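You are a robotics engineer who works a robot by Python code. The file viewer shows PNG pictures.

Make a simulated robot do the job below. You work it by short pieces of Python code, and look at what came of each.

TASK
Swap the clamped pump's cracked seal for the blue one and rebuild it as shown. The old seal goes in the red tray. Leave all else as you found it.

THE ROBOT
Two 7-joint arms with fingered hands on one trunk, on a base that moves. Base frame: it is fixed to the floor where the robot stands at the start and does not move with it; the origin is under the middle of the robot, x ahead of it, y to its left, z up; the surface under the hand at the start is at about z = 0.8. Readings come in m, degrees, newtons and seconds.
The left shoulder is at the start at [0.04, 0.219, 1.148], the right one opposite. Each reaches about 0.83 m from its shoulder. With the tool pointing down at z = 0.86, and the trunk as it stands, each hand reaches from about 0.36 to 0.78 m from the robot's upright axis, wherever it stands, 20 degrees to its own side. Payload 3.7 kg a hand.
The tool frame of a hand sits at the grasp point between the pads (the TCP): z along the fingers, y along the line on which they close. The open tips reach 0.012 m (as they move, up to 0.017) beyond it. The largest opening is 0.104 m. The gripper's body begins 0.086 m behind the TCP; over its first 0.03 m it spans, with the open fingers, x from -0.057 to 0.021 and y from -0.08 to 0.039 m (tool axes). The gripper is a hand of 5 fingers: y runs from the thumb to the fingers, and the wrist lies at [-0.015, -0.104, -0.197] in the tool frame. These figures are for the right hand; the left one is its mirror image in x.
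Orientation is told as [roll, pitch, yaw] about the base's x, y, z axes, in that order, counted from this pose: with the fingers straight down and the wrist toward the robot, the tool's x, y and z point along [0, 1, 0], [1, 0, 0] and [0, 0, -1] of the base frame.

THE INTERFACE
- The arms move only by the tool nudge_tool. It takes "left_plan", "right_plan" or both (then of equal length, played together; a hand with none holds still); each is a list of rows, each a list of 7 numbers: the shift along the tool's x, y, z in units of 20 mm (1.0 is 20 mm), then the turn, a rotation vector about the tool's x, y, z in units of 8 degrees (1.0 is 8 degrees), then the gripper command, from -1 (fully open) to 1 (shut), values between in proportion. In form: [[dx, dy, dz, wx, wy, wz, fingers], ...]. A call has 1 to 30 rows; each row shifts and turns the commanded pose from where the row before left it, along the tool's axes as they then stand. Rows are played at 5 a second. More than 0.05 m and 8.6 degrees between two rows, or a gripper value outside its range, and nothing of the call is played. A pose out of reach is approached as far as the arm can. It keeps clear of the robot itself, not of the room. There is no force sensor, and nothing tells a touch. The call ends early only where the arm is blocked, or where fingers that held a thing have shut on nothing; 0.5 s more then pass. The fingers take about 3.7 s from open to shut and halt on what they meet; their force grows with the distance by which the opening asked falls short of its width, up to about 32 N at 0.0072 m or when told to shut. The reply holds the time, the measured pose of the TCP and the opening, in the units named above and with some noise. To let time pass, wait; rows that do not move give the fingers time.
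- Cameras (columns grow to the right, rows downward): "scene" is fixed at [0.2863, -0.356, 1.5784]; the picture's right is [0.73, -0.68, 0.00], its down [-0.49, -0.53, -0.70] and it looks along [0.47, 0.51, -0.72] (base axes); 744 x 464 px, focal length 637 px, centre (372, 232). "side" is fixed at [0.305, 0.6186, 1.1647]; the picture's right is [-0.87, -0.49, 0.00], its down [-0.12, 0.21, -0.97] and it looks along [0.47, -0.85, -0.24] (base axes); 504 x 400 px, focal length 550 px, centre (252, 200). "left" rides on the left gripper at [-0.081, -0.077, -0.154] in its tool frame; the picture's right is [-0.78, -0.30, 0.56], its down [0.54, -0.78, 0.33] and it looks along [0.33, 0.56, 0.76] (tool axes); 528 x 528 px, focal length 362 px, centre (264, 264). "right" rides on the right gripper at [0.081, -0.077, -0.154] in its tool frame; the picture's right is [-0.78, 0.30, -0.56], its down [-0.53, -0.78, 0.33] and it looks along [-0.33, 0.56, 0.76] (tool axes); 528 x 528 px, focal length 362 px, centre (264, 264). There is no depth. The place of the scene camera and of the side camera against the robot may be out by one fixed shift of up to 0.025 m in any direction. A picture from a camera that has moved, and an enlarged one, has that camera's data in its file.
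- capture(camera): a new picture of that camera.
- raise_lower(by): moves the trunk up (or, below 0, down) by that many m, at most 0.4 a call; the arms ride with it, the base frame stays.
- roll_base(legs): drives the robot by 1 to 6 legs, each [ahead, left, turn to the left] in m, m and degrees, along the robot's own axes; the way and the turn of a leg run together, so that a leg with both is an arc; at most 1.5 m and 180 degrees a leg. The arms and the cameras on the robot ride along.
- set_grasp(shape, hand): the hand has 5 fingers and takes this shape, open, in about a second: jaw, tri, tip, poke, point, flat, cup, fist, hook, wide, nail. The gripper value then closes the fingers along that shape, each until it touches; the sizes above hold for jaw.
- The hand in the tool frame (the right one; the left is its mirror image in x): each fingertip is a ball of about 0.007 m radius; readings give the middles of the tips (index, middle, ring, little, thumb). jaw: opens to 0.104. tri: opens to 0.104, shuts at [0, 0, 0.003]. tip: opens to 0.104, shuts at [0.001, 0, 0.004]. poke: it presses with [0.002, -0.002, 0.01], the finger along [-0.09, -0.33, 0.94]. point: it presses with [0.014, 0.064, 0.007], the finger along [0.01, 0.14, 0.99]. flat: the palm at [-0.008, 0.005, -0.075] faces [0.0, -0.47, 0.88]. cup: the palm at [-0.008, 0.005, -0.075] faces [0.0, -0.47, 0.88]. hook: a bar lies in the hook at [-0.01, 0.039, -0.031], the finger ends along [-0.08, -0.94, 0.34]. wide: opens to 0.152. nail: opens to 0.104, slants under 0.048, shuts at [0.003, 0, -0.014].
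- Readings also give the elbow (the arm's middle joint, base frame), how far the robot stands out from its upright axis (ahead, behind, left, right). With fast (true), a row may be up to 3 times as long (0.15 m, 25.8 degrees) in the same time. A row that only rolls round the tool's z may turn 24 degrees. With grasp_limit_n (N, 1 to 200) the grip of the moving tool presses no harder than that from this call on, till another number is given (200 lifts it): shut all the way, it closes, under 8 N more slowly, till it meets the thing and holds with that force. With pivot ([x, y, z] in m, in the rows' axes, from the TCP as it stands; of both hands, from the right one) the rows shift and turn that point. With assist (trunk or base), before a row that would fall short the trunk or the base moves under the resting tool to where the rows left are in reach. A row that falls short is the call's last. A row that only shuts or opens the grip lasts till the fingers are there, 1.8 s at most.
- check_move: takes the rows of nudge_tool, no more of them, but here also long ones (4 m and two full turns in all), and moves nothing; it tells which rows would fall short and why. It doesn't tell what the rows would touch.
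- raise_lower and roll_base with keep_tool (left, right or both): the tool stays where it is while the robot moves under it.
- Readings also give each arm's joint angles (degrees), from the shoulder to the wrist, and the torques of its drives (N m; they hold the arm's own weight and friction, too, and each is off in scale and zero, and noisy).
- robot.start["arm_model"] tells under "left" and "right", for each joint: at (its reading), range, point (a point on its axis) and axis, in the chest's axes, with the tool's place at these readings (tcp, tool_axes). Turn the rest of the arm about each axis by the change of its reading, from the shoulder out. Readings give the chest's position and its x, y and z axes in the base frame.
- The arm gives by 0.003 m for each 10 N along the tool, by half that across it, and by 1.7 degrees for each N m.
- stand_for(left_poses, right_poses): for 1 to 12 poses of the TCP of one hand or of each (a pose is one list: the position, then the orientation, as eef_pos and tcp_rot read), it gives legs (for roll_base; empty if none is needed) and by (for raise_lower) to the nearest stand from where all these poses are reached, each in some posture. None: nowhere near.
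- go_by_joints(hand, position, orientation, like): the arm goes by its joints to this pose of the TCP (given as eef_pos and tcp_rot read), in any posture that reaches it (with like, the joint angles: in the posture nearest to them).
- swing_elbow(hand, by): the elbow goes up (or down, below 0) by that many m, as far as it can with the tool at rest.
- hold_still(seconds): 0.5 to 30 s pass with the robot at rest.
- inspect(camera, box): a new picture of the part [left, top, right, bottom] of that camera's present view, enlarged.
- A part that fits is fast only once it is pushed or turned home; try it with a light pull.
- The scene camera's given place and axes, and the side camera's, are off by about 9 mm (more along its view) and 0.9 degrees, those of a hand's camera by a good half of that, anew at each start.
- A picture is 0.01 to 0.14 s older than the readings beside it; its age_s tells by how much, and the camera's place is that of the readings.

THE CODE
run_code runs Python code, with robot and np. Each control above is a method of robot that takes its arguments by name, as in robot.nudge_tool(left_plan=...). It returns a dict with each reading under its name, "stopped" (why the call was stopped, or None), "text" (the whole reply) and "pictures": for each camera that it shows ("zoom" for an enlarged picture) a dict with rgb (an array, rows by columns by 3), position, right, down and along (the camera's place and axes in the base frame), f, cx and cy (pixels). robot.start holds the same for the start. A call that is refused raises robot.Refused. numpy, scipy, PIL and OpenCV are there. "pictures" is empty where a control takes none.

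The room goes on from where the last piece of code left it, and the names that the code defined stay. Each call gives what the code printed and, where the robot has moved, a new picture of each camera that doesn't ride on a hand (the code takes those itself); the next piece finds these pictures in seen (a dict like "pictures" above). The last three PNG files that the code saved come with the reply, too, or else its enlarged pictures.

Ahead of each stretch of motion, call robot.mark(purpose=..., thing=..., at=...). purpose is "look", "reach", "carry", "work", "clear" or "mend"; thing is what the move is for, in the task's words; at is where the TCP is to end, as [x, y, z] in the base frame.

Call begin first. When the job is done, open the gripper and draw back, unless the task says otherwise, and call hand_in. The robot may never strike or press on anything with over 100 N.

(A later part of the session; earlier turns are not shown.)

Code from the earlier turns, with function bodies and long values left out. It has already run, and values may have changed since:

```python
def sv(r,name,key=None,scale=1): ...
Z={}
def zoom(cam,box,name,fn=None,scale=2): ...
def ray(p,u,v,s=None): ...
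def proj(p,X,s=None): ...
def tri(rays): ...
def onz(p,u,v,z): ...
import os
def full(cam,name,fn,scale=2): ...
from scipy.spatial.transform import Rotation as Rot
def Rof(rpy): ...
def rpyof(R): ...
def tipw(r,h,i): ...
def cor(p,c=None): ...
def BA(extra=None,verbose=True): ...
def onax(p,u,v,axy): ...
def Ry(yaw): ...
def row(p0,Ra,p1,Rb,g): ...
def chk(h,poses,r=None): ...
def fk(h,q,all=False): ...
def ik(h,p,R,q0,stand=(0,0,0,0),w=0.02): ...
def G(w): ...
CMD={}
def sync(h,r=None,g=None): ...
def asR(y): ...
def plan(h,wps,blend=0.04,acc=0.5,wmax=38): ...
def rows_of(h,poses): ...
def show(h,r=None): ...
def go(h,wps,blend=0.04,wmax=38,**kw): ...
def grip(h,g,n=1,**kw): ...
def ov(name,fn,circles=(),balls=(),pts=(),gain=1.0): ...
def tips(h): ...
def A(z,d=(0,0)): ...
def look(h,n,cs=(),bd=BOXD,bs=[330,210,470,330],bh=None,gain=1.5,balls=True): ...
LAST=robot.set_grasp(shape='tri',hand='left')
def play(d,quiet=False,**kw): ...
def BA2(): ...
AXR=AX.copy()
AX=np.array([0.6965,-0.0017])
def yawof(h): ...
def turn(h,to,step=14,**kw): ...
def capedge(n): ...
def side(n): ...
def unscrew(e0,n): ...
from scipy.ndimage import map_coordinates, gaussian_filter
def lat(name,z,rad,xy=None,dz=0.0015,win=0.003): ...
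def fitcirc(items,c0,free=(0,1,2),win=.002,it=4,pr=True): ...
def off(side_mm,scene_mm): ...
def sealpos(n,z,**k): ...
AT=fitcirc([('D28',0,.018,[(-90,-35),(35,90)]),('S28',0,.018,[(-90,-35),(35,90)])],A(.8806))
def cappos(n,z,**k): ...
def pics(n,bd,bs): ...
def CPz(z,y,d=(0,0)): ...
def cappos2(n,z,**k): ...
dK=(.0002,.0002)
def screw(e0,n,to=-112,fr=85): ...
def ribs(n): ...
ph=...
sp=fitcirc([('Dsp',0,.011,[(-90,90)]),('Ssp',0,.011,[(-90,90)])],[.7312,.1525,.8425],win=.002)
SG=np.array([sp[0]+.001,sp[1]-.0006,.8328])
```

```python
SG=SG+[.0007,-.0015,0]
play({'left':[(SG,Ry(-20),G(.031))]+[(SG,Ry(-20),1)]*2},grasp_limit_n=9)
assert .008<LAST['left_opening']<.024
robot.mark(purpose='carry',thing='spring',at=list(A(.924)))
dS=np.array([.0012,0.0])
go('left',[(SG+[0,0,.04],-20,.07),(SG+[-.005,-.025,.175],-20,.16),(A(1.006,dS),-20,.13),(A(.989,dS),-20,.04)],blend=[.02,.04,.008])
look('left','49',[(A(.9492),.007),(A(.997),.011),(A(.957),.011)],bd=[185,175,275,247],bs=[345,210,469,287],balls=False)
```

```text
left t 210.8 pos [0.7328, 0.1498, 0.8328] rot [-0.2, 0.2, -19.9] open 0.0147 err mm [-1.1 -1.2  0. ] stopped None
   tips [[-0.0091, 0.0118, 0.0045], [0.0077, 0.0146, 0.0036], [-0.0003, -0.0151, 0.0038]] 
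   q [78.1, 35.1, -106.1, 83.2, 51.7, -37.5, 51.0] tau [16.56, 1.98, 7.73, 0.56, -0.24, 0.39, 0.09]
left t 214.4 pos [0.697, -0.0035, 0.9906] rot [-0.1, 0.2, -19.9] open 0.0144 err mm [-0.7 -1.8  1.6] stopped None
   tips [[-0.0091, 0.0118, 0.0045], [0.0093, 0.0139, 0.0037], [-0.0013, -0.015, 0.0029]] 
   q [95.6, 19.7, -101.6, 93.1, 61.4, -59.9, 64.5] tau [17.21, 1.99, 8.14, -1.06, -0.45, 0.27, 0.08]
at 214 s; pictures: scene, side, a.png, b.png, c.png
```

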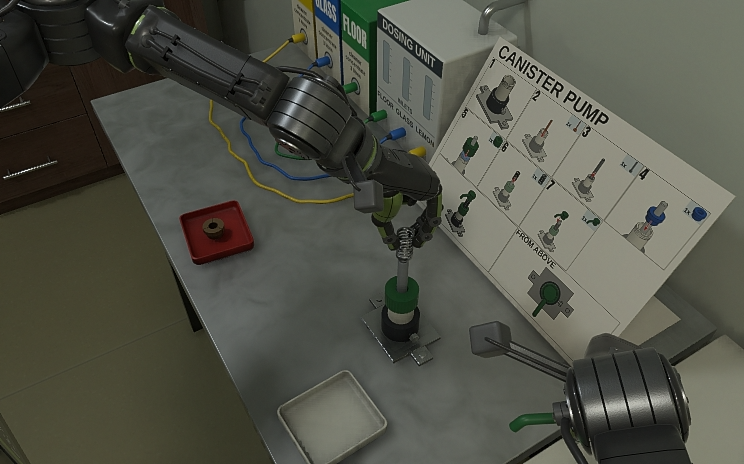

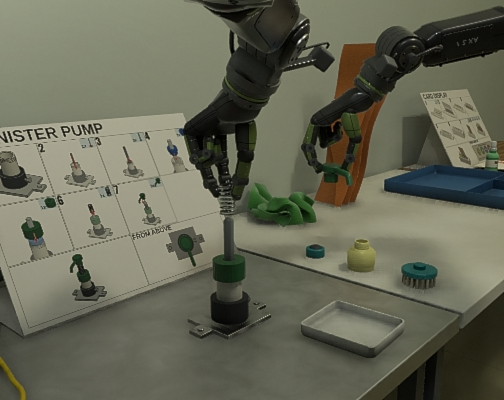

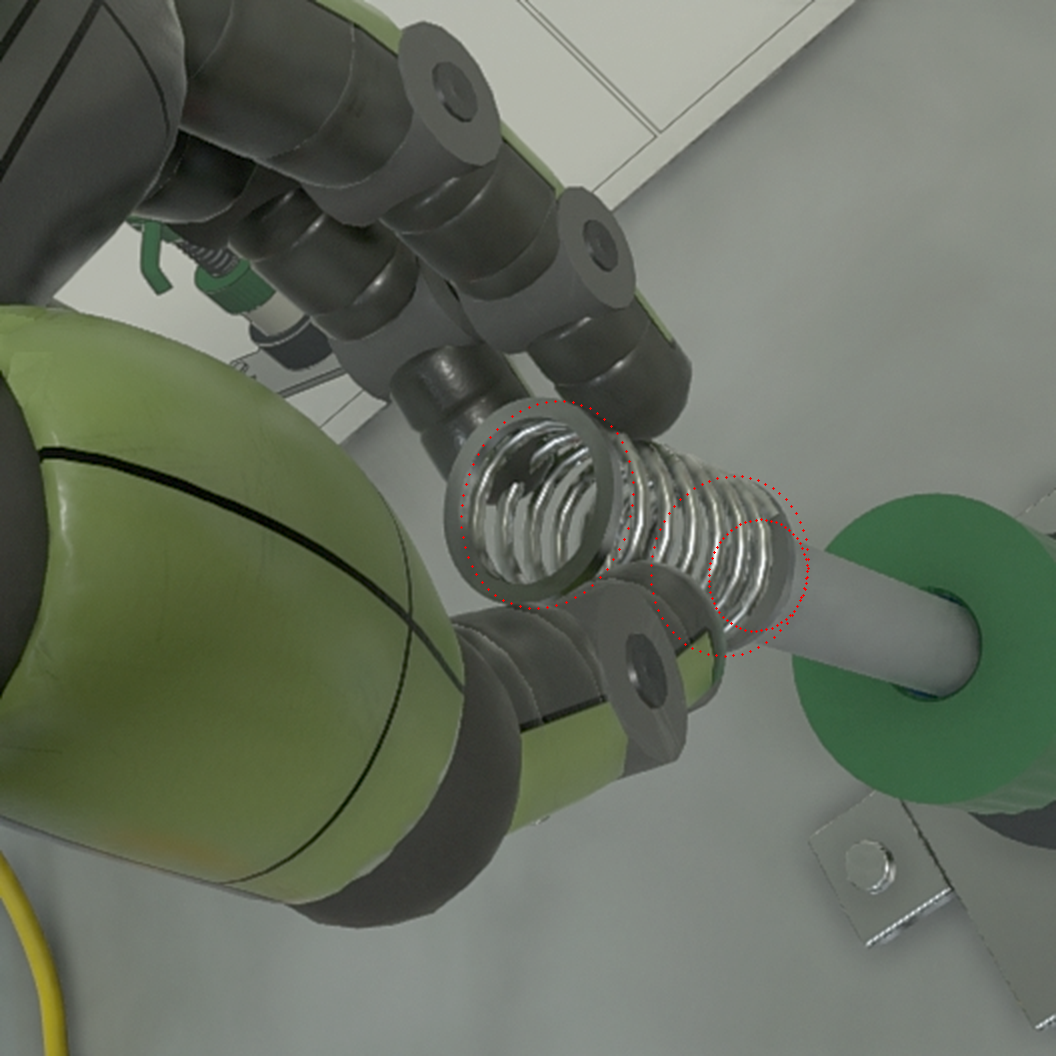

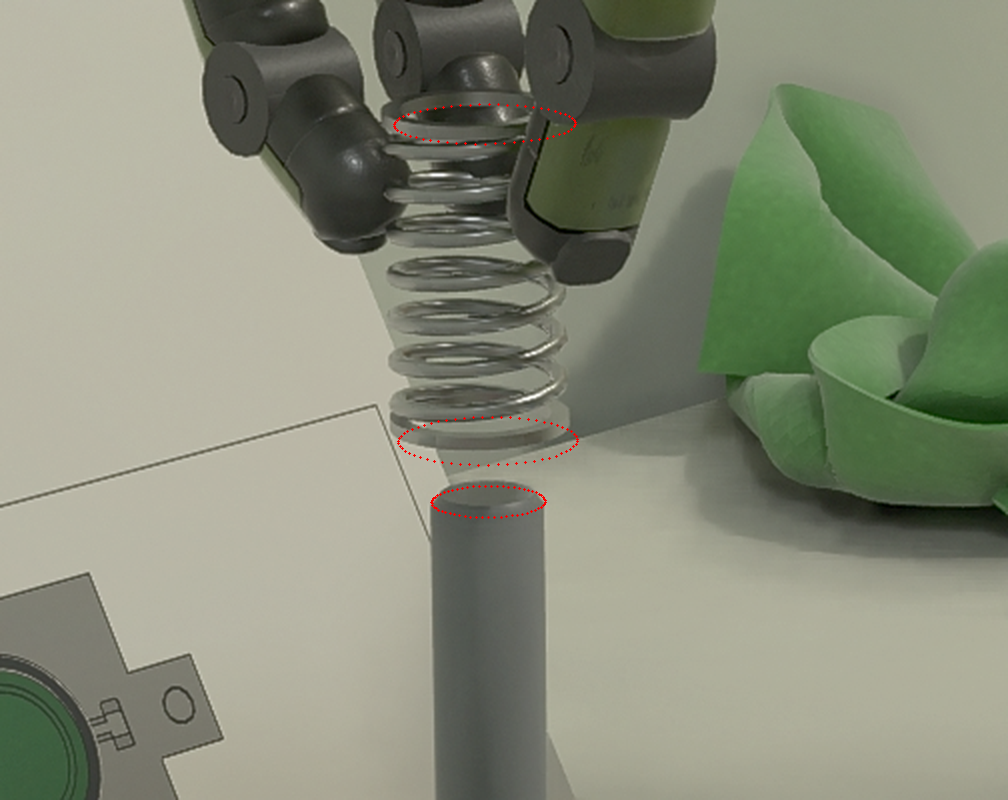

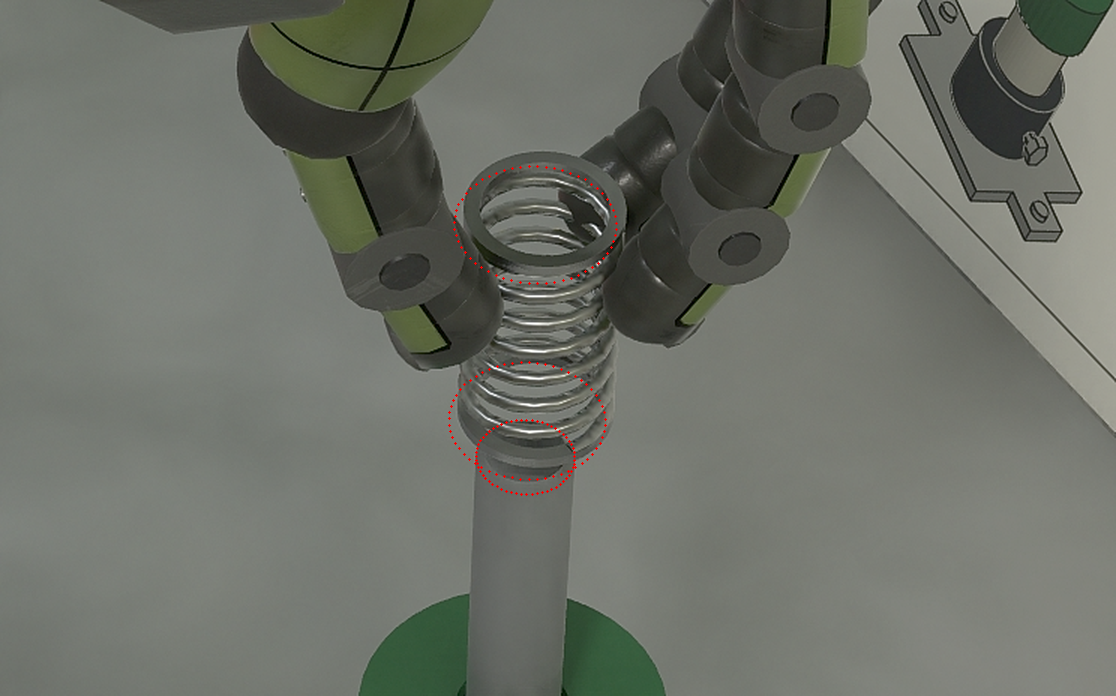

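```python
dS=dS-.6*off(-1.0,1.25)
go('left',[(A(.985,dS),-20,.015),(A(.974,dS),-20,.02),(A(.93,dS),-20,.045),(A(.9235,dS),-20,.015)],blend=0)
look('left','50',[(A(.9492),.007),(A(.932),.011),(A(.892),.011)],bd=[185,205,275,277],bs=[345,235,469,312],balls=False)
```

```text
left t 217.2 pos [0.6967, -0.0022, 0.925] rot [-0.2, 0.2, -19.9] open 0.0143 err mm [-0.1 -0.7  1.5] stopped None
   tips [[-0.0091, 0.0118, 0.0045], [0.0094, 0.0146, 0.0037], [-0.0001, -0.0149, 0.0031]] 
   q [88.8, 18.6, -105.0, 90.8, 53.2, -55.4, 68.2] tau [16.77, 2.07, 7.37, -0.34, -0.61, 0.16, 0.08]
at 217 s; pictures: scene, side, a.png, b.png, c.png
```

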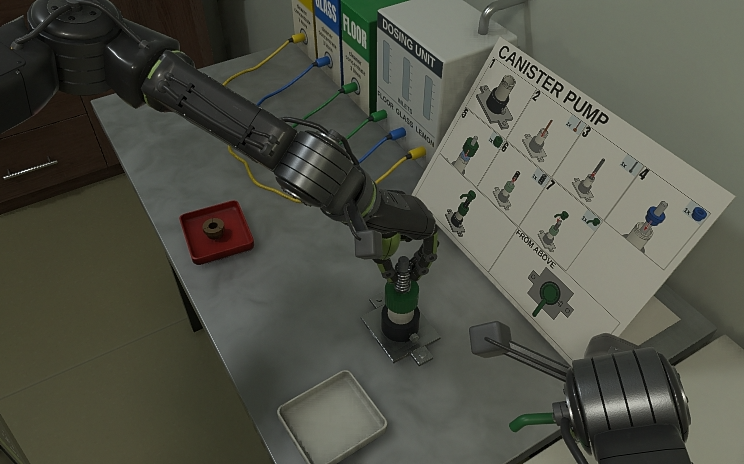

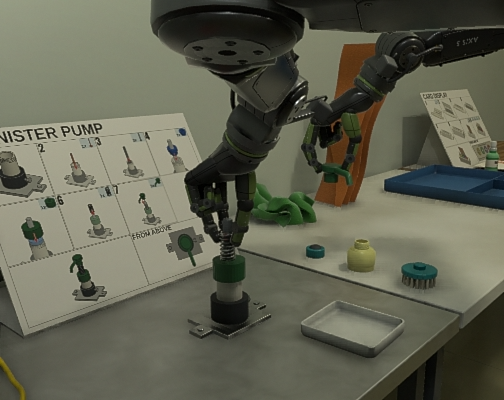

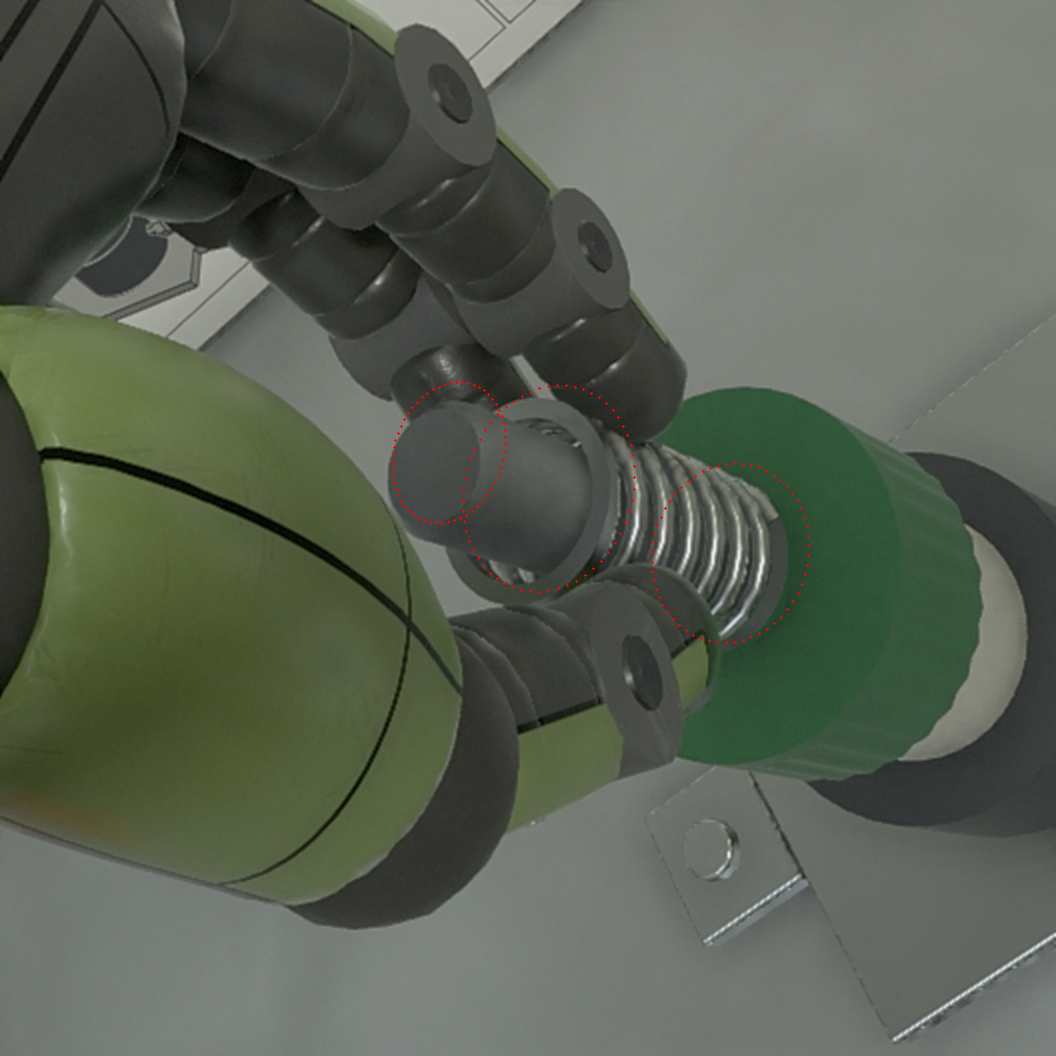

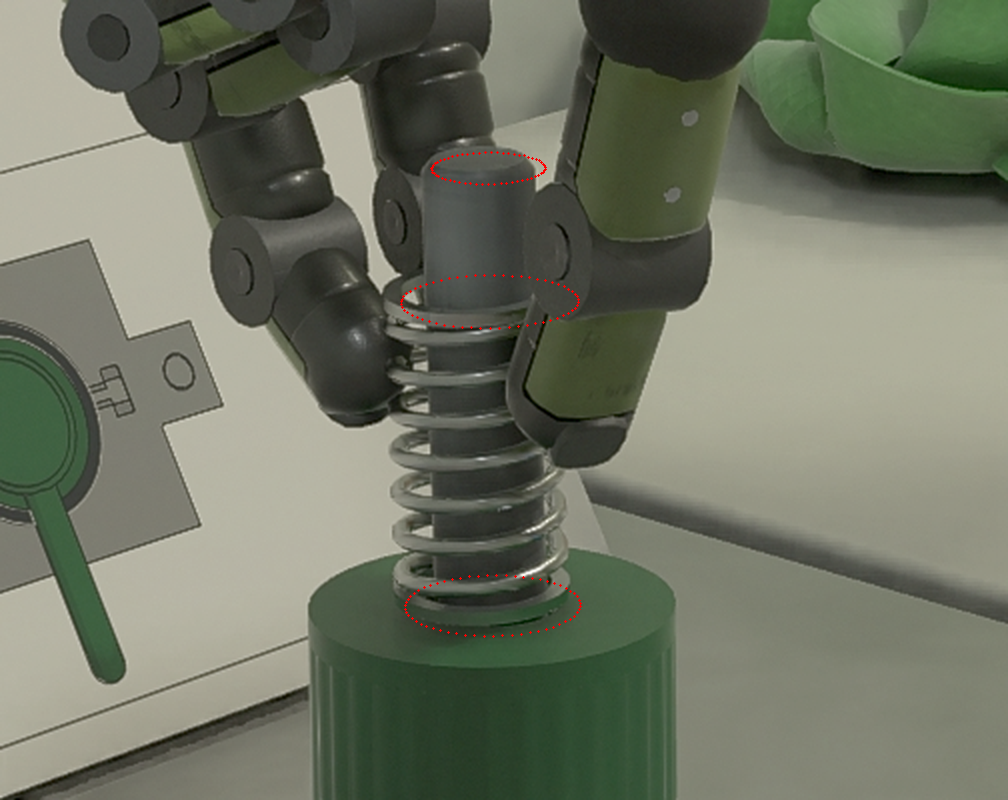

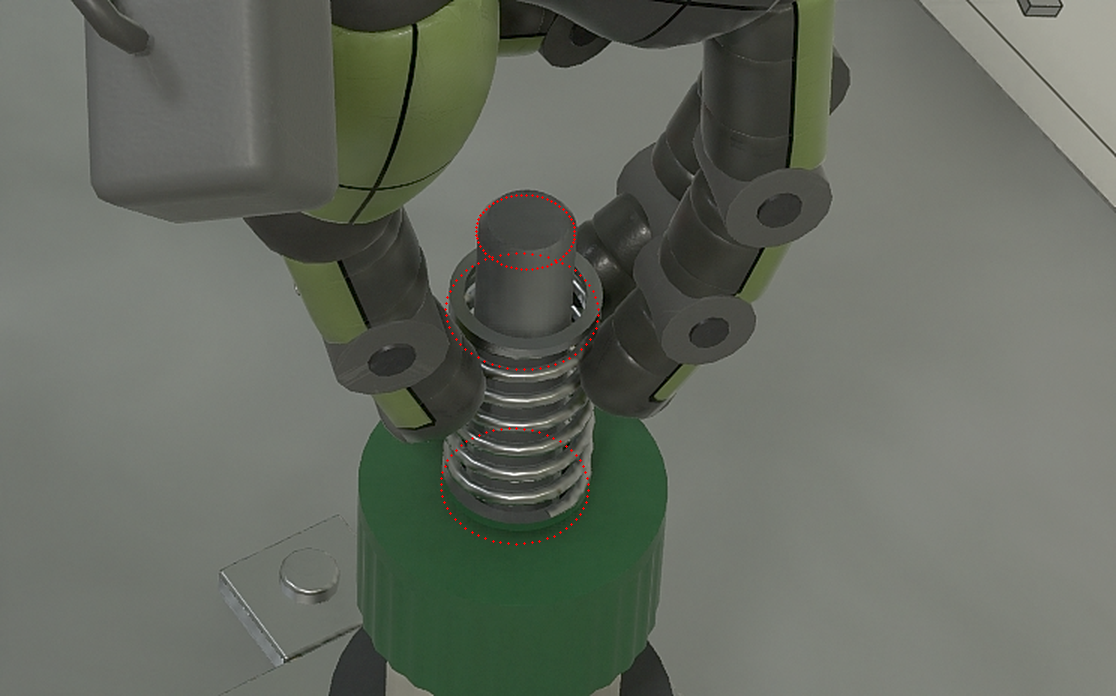

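```python
dS=dS-.8*off(-1.5,.5)
play({'left':[(A(.9226,dS),Ry(-20),1)]*2+[(A(.9226,dS),Ry(-20),G(.04))]},quiet=True)
robot.mark(purpose='carry',thing='pump head',at=list(A(.959)))
pl=plan('left',[(A(.95,dS),-20,.08),(A(1.01,dS),-20,.14),((.61,.23,1.11),-15,.2,G(.07))],blend=[0,.03])
dH=AXR-AX+[-.0008,.0003]
pr=plan('right',[((.68,-.12,1.005),27,.17),(A(1.002,dH),43,.14),(A(.982,dH),43,.04)],blend=[.04,.01])
pr=[tuple(CMD['right'])]*5+pr
print(len(pl),len(pr))
cam=lambda h,p:p[0]+p[1]@np.array([.081 if h=='right' else -.081,-.077,-.154])
N=max(len(pl),len(pr));print(min(np.linalg.norm(cam('left',pl[min(i,len(pl)-1)])-cam('right',pr[min(i,len(pr)-1)])) for i in range(N)))
play({'left':pl,'right':pr})
look('right','51',[(A(.9492),.007),(A(.9565),.013),(A(.9835),.019)],bd=[185,180,275,252],bs=[335,215,459,292],balls=False)
lat('D51',.962,.013);lat('D51',.942,.007);lat('S51',.961,.013);lat('S51',.941,.007,win=.0015)
```

```text
12 18
0.17870486442531666
left t 223.8 pos [0.6091, 0.2296, 1.1111] rot [-0.2, -0.1, -14.9] open 0.0691 err mm [-0.9 -0.4  1.1] stopped None
   tips [[-0.0088, 0.0414, 0.004], [0.009, 0.0415, 0.0045], [-0.0003, -0.0426, 0.0027]] 
   q [111.2, 63.7, -95.3, 121.1, 79.2, -69.7, 46.1] tau [11.18, -1.28, 7.48, -1.95, -0.4, 0.32, 0.08]
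right t 223.8 pos [0.6977, -0.0003, 0.9823] rot [0.0, -0.3, 42.7] open 0.0275 err mm [1.4 1.3 0.3] stopped None
   tips [[0.0093, 0.0212, 0.0047], [-0.0093, 0.0209, 0.0033], [0.0004, -0.0227, 0.0035]] 
   q [97.5, 26.2, -106.4, 91.5, -102.0, 42.8, -149.3] tau [17.79, 0.07, 8.68, -1.23, -0.46, -0.92, -0.04]
D51 0.962 edges mm [-2.   -2.25] dir [-0.8492 -0.5281]
D51 0.942 edges mm [0.35 0.4 ] dir [-0.8492 -0.5281]
S51 0.961 edges mm [ 1.15 -2.3 ] dir [ 0.6749 -0.7379]
S51 0.941 edges mm [-0.45 -0.45] dir [ 0.6749 -0.7379]
at 224 s; pictures: scene, side, a.png, b.png, c.png
```

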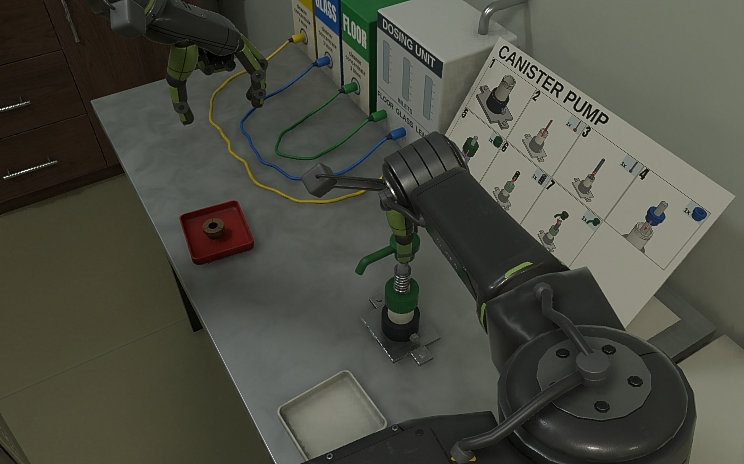

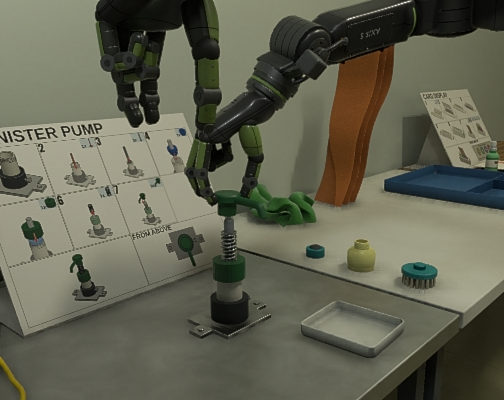

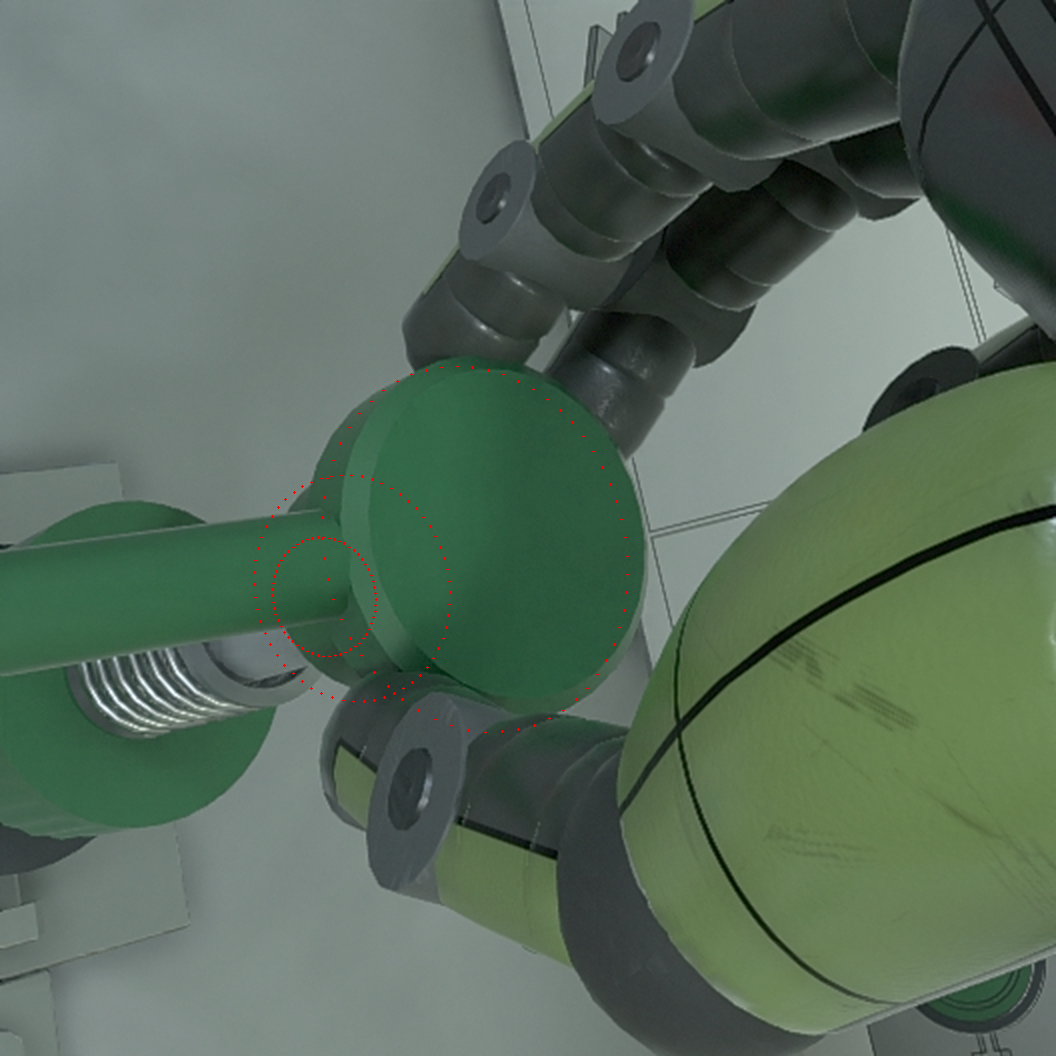

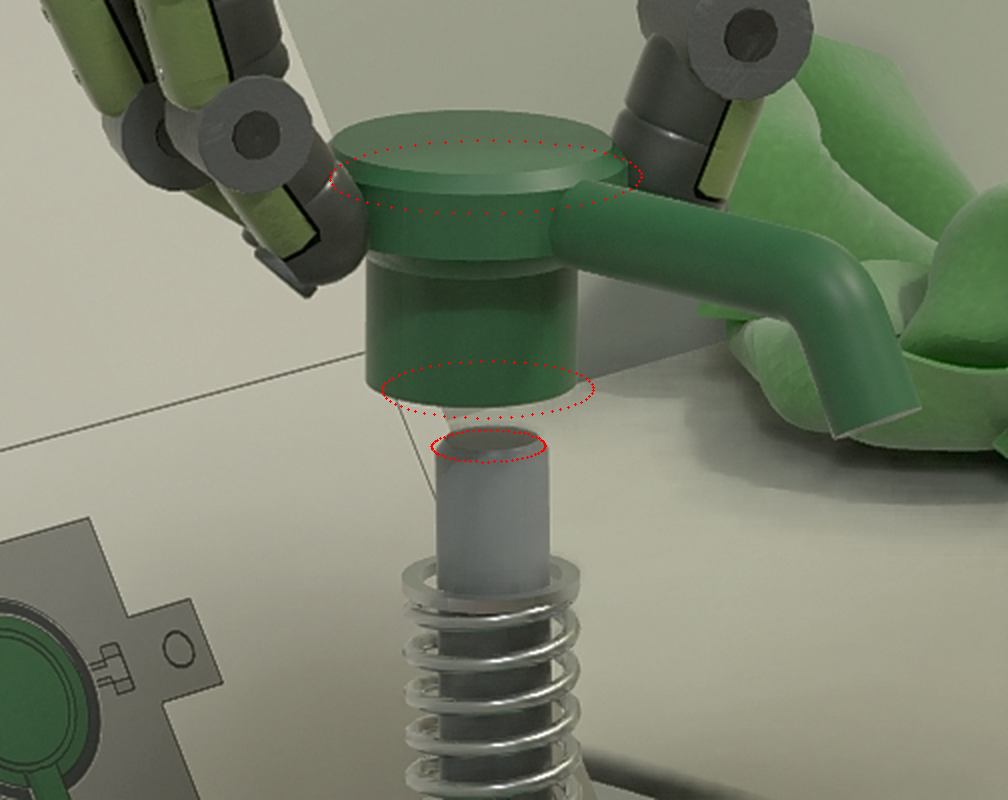

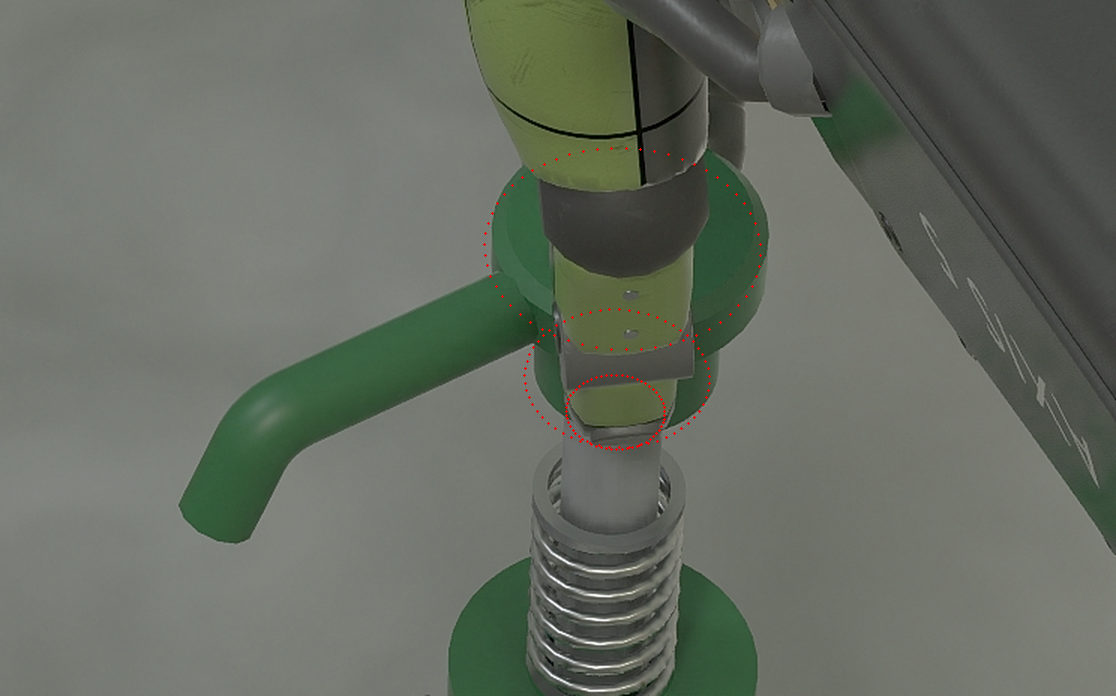

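```python
RH=Rot.from_rotvec(np.radians(.9)*np.array([-.53,.85,0])).as_matrix()@Ry(43)
dH=dH-.9*off(-2.1,1.6)
go('right',[(A(.978,dH),RH,.012)])
look('right','52',[(A(.9492),.007),(A(.9535),.013),(A(.981),.019)],bd=[185,180,275,252],bs=[335,215,459,292],balls=False)
lat('D52',.958,.013);lat('D52',.942,.007);lat('S52',.957,.013,win=.002);lat('S52',.938,.007,win=.0015)
```

```text
right t 224.8 pos [0.6939, -0.0013, 0.9772] rot [-0.2, 1.0, 42.7] open 0.0275 err mm [-0.2  0.3 -0.8] stopped None
   tips [[0.0093, 0.0212, 0.0047], [-0.0093, 0.0209, 0.0033], [0.0004, -0.0227, 0.0035]] 
   q [97.5, 25.7, -106.7, 91.2, -101.5, 43.7, -149.4] tau [17.8, -0.8, 8.62, -0.91, -0.46, -0.87, 0.06]
D52 0.958 edges mm [1.1 0.9] dir [-0.8492 -0.5281]
D52 0.942 edges mm [0.4 0.4] dir [-0.8492 -0.5281]
S52 0.957 edges mm [-0.9 -0.9] dir [ 0.6749 -0.7379]
S52 0.938 edges mm [0.3 0.5] dir [ 0.6749 -0.7379]
at 225 s; pictures: scene, side, a.png, b.png, c.png
```

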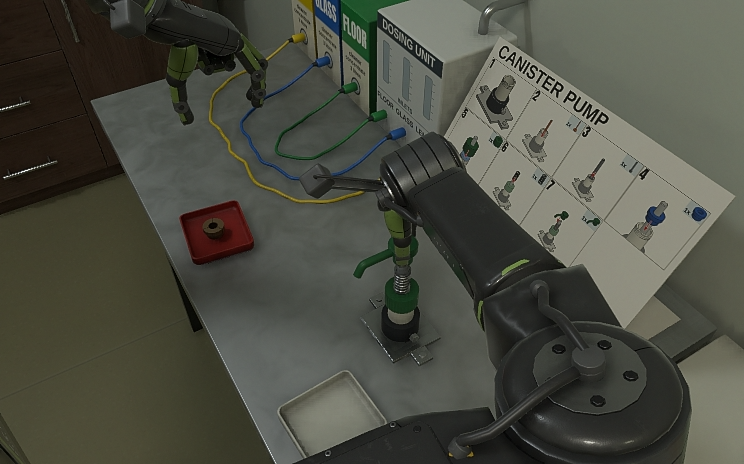

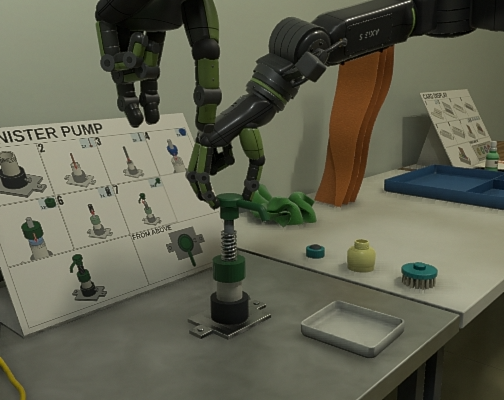

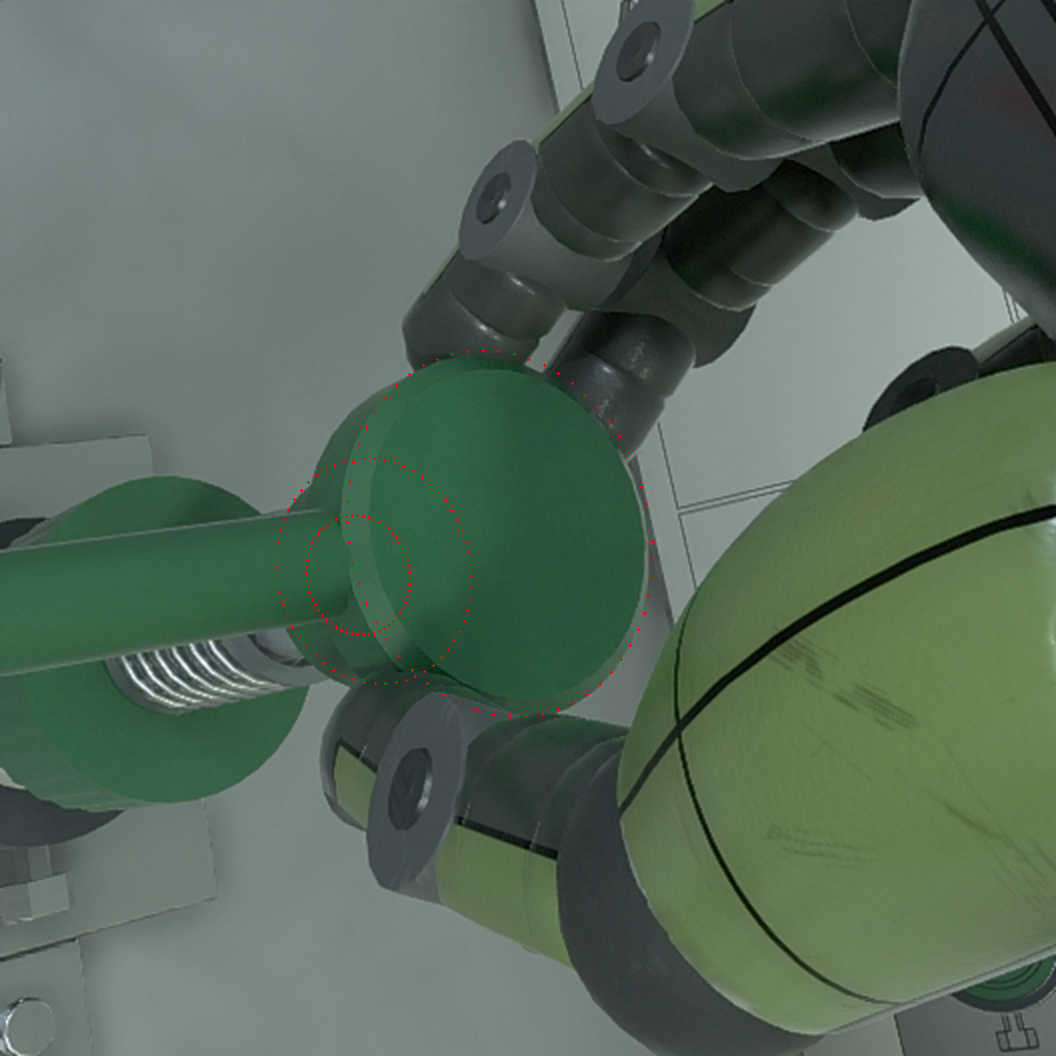

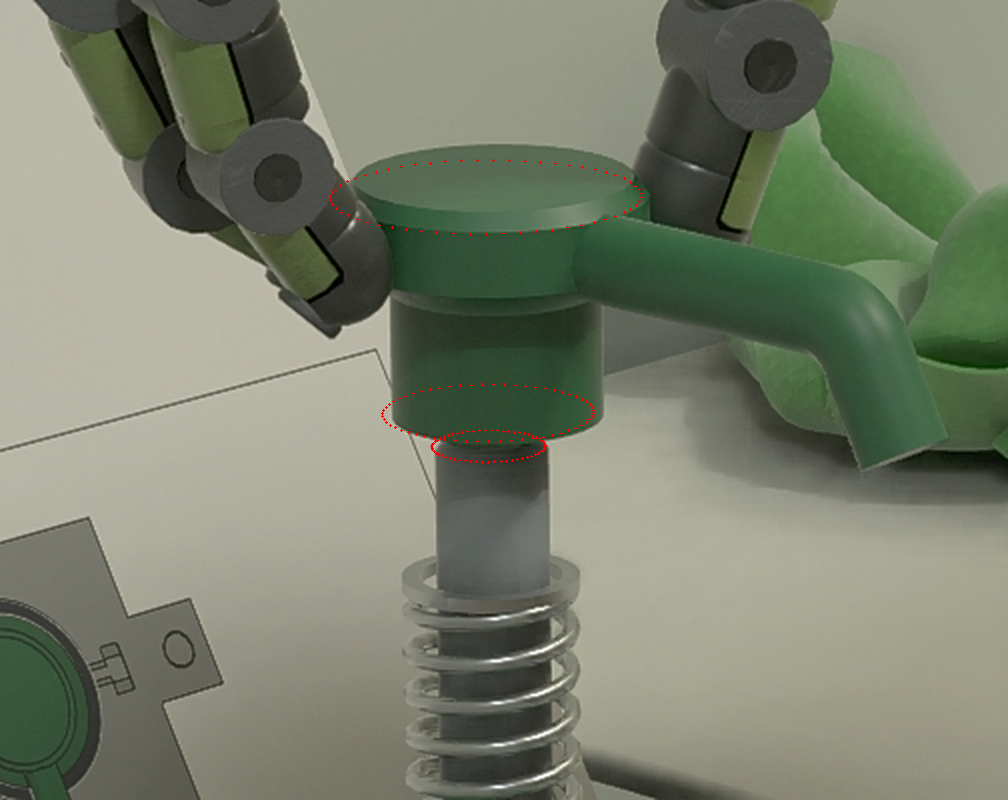

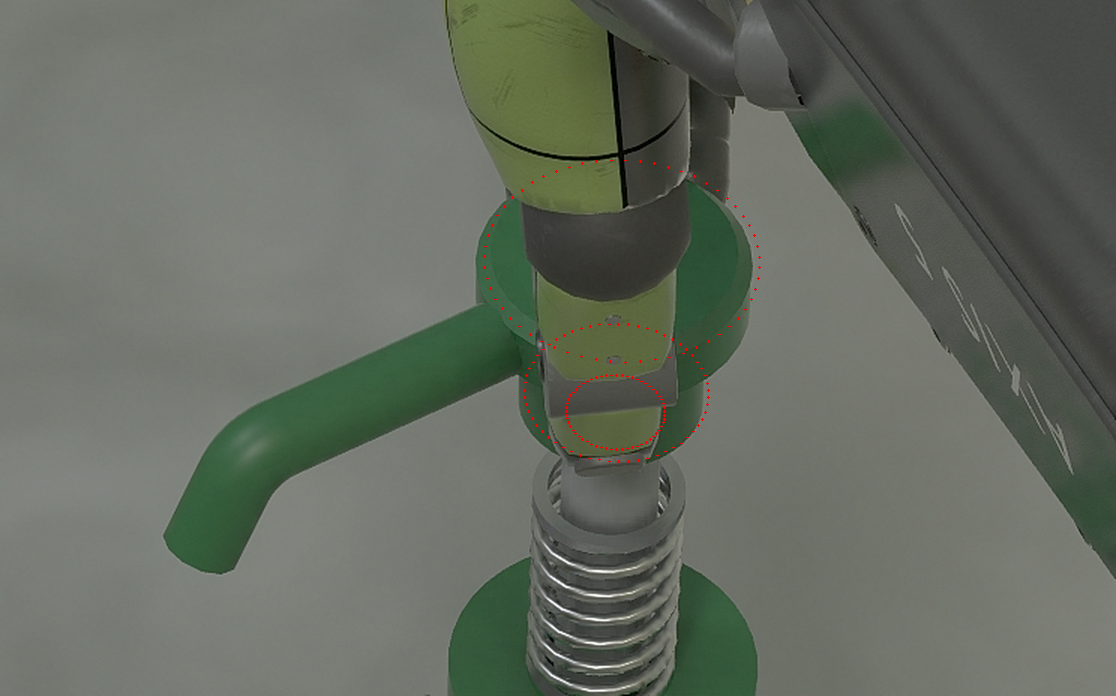

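```python
def headpos(n,z):
    return fitcirc([(n,0,.013,[(110,250)]),(n,.029,.017,[(-60,60)])],[AT[0],AT[1],z],free=(0,2),win=.0015)
h0=headpos('D1',.934)
dH=dH-off(.7,-.45)
robot.mark(purpose='work',thing='pump head',at=list(A(.958,dH)))
go('right',[(A(.9765,dH),RH,.01),(A(.966,dH),RH,.014)],blend=0)
zoom('side',[195,200,275,264],'D53','z.png');os.remove('z.png');h=headpos('D53',.942)
if abs(h[2]-.9417)<.002:
    go('right',[(A(.953,dH),RH,.012)],grasp_limit_n=200)
look('right','54',[(A(h0[2]),.013),(A(h0[2]+.029),.017)],bd=[195,200,275,264],bs=[335,225,459,302],balls=False);h=headpos('D54',.934)
```

```text
centre [ 0.696  -0.0012  0.934 ] n 31 med res mm 0.114
right t 226.1 pos [0.6967, -0.002, 0.969] rot [0.0, 0.7, 42.7] open 0.0277 err mm [ 1.8 -0.5  3. ] stopped None
   tips [[0.0093, 0.0212, 0.0047], [-0.0093, 0.0209, 0.0033], [0.0004, -0.0227, 0.0035]] 
   q [96.4, 25.6, -107.0, 90.8, -102.6, 42.8, -149.3] tau [15.59, -0.95, 7.06, -1.27, -0.19, -0.43, -0.14]
centre [ 0.6924 -0.0012  0.9422] n 37 med res mm 0.237
right t 227.8 pos [0.6954, -0.0008, 0.9587] rot [-0.1, 0.5, 42.7] open 0.0264 err mm [0.5 0.7 5.7] stopped None
   tips [[0.0093, 0.0212, 0.0047], [-0.0103, 0.0206, 0.0029], [0.0013, -0.0238, 0.0017]] 
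   q [95.2, 25.4, -107.4, 90.3, -104.0, 41.7, -148.7] tau [12.0, -1.26, 4.12, -0.93, -0.37, 0.25, -0.1]
centre [ 0.6971 -0.0012  0.9336] n 43 med res mm 0.341
at 228 s; pictures: scene, side, a.png, b.png, c.png
```

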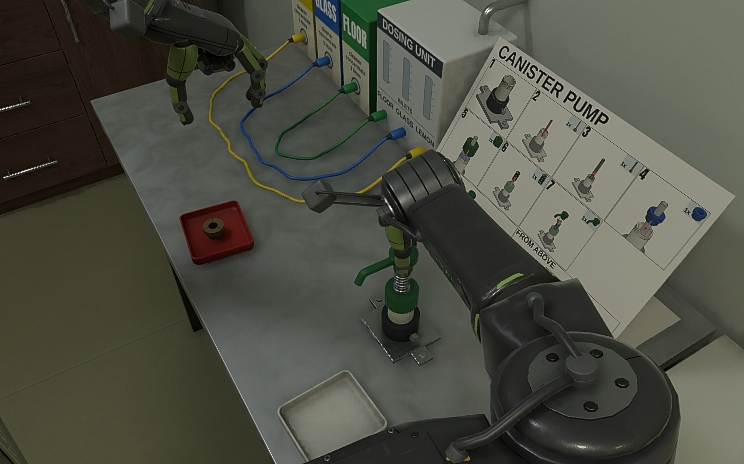

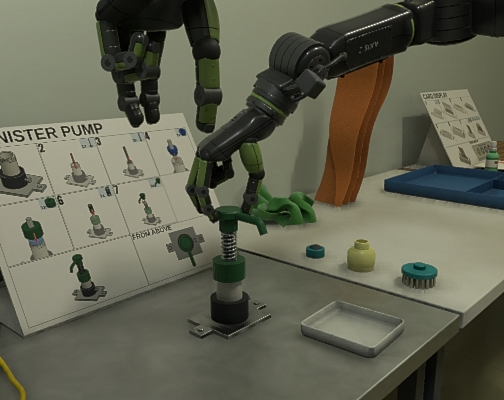

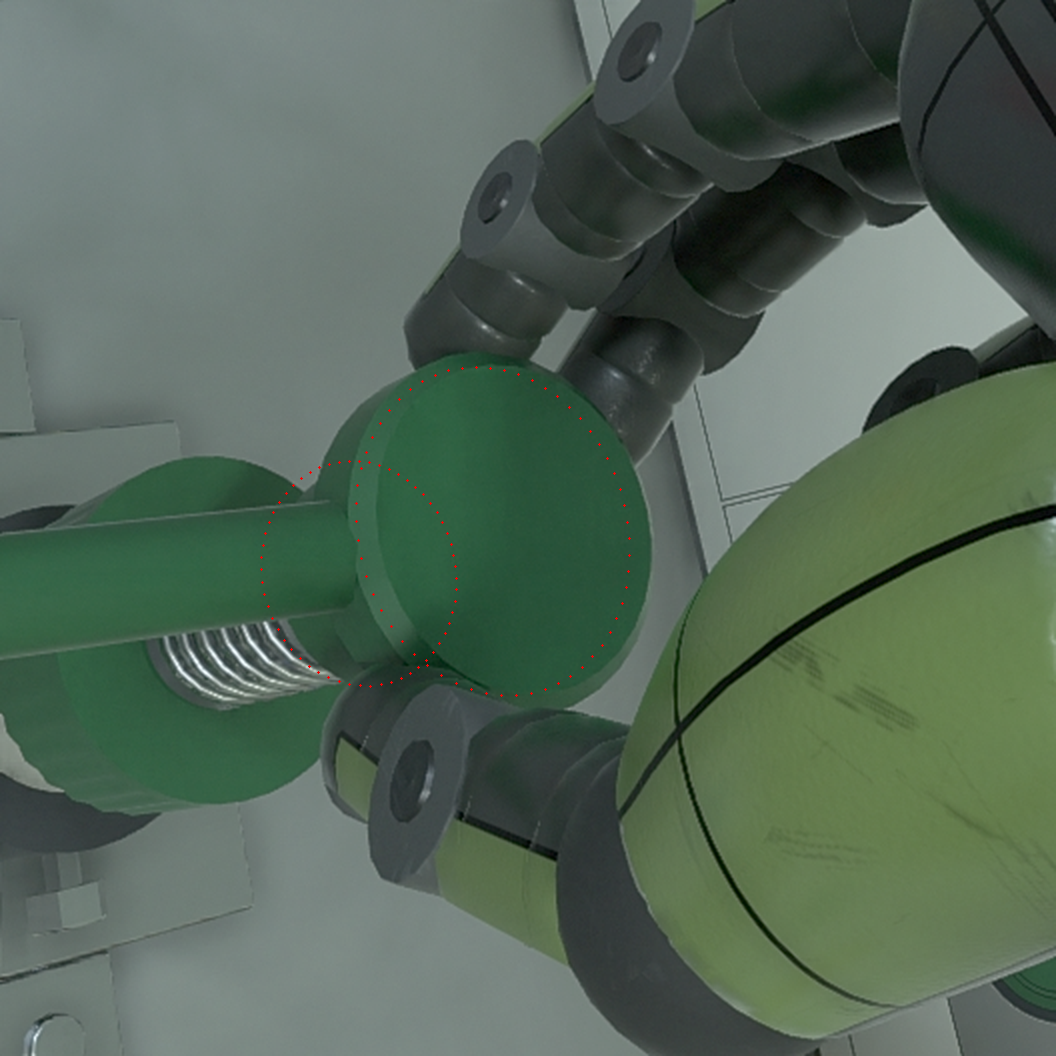

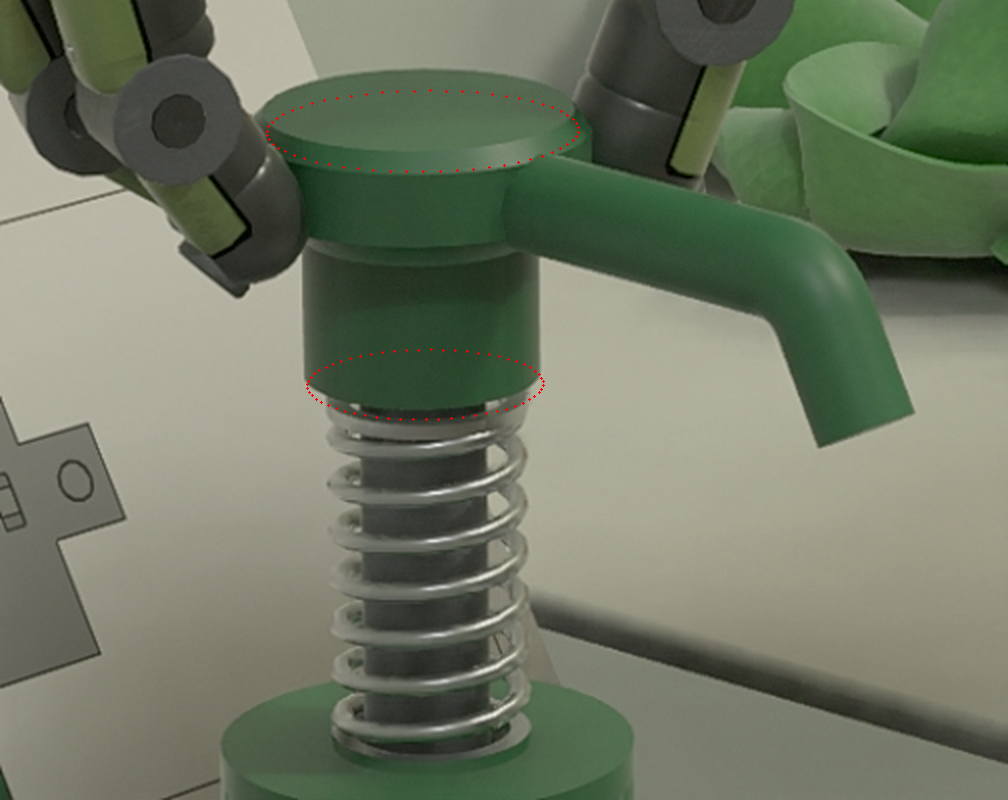

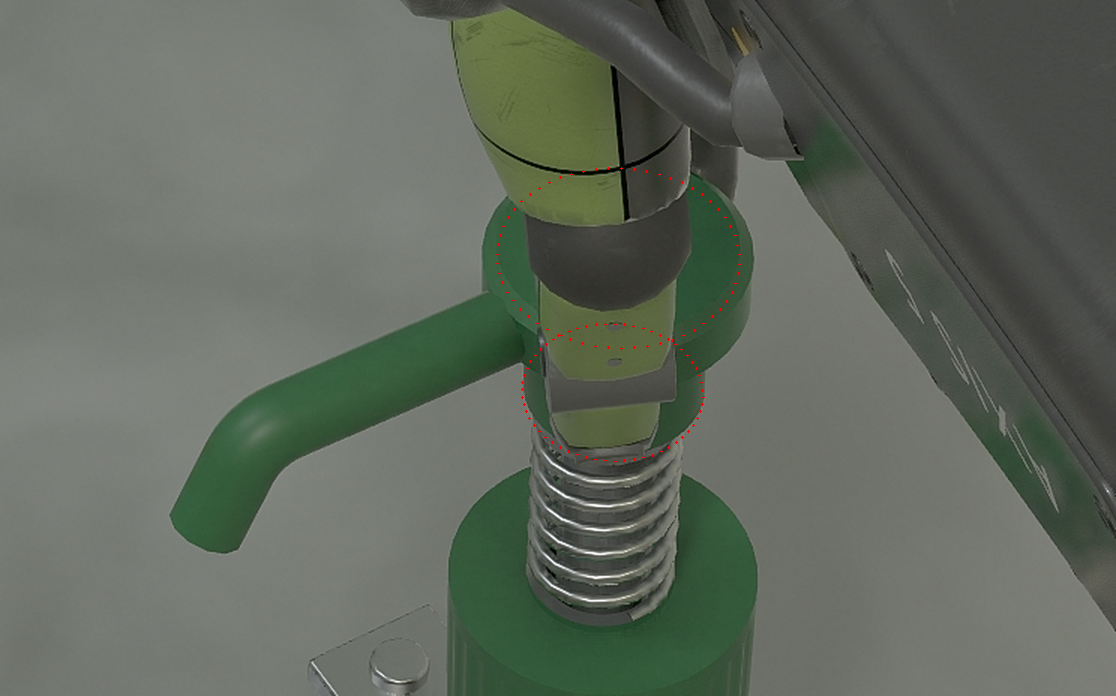

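```python
def headedges(n):
    p=Z[n];a=p['rgb'].astype(float);c=a[:,207:216].mean(1);g=(c[:,1]-c[:,0])/(c[:,1]+c[:,0]+1);i=np.where(g[:300]>.12)[0];t,b=i[0],i[-1]
    return round(t-(g[t]-.12)/(g[t]-g[t-1]),1),round(b+(g[b]-.12)/(g[b]-g[b+1]),1)
print(headedges('D1'),headedges('D54'))
go('right',[(A(.949,dH),RH,.008)])
look('right','55',[(A(h0[2]),.013)],bd=[195,200,275,264],bs=[335,225,459,302],balls=False);print(headedges('D55'))
```

```text
(np.float64(39.8), np.float64(210.1)) (np.float64(34.9), np.float64(206.1))
right t 228.5 pos [0.6962, -0.001, 0.958] rot [-0.1, 0.5, 42.7] open 0.0267 err mm [1.3 0.5 9. ] stopped None
   tips [[0.0093, 0.0212, 0.0047], [-0.0103, 0.0206, 0.0029], [0.0013, -0.0238, 0.0017]] 
   q [95.0, 25.2, -107.4, 90.0, -104.1, 41.6, -148.7] tau [10.06, -1.11, 3.13, -1.16, -0.38, 0.27, -0.26]
(np.float64(41.3), np.float64(211.9))
at 229 s; pictures: scene, side, a.png, b.png, c.png
```

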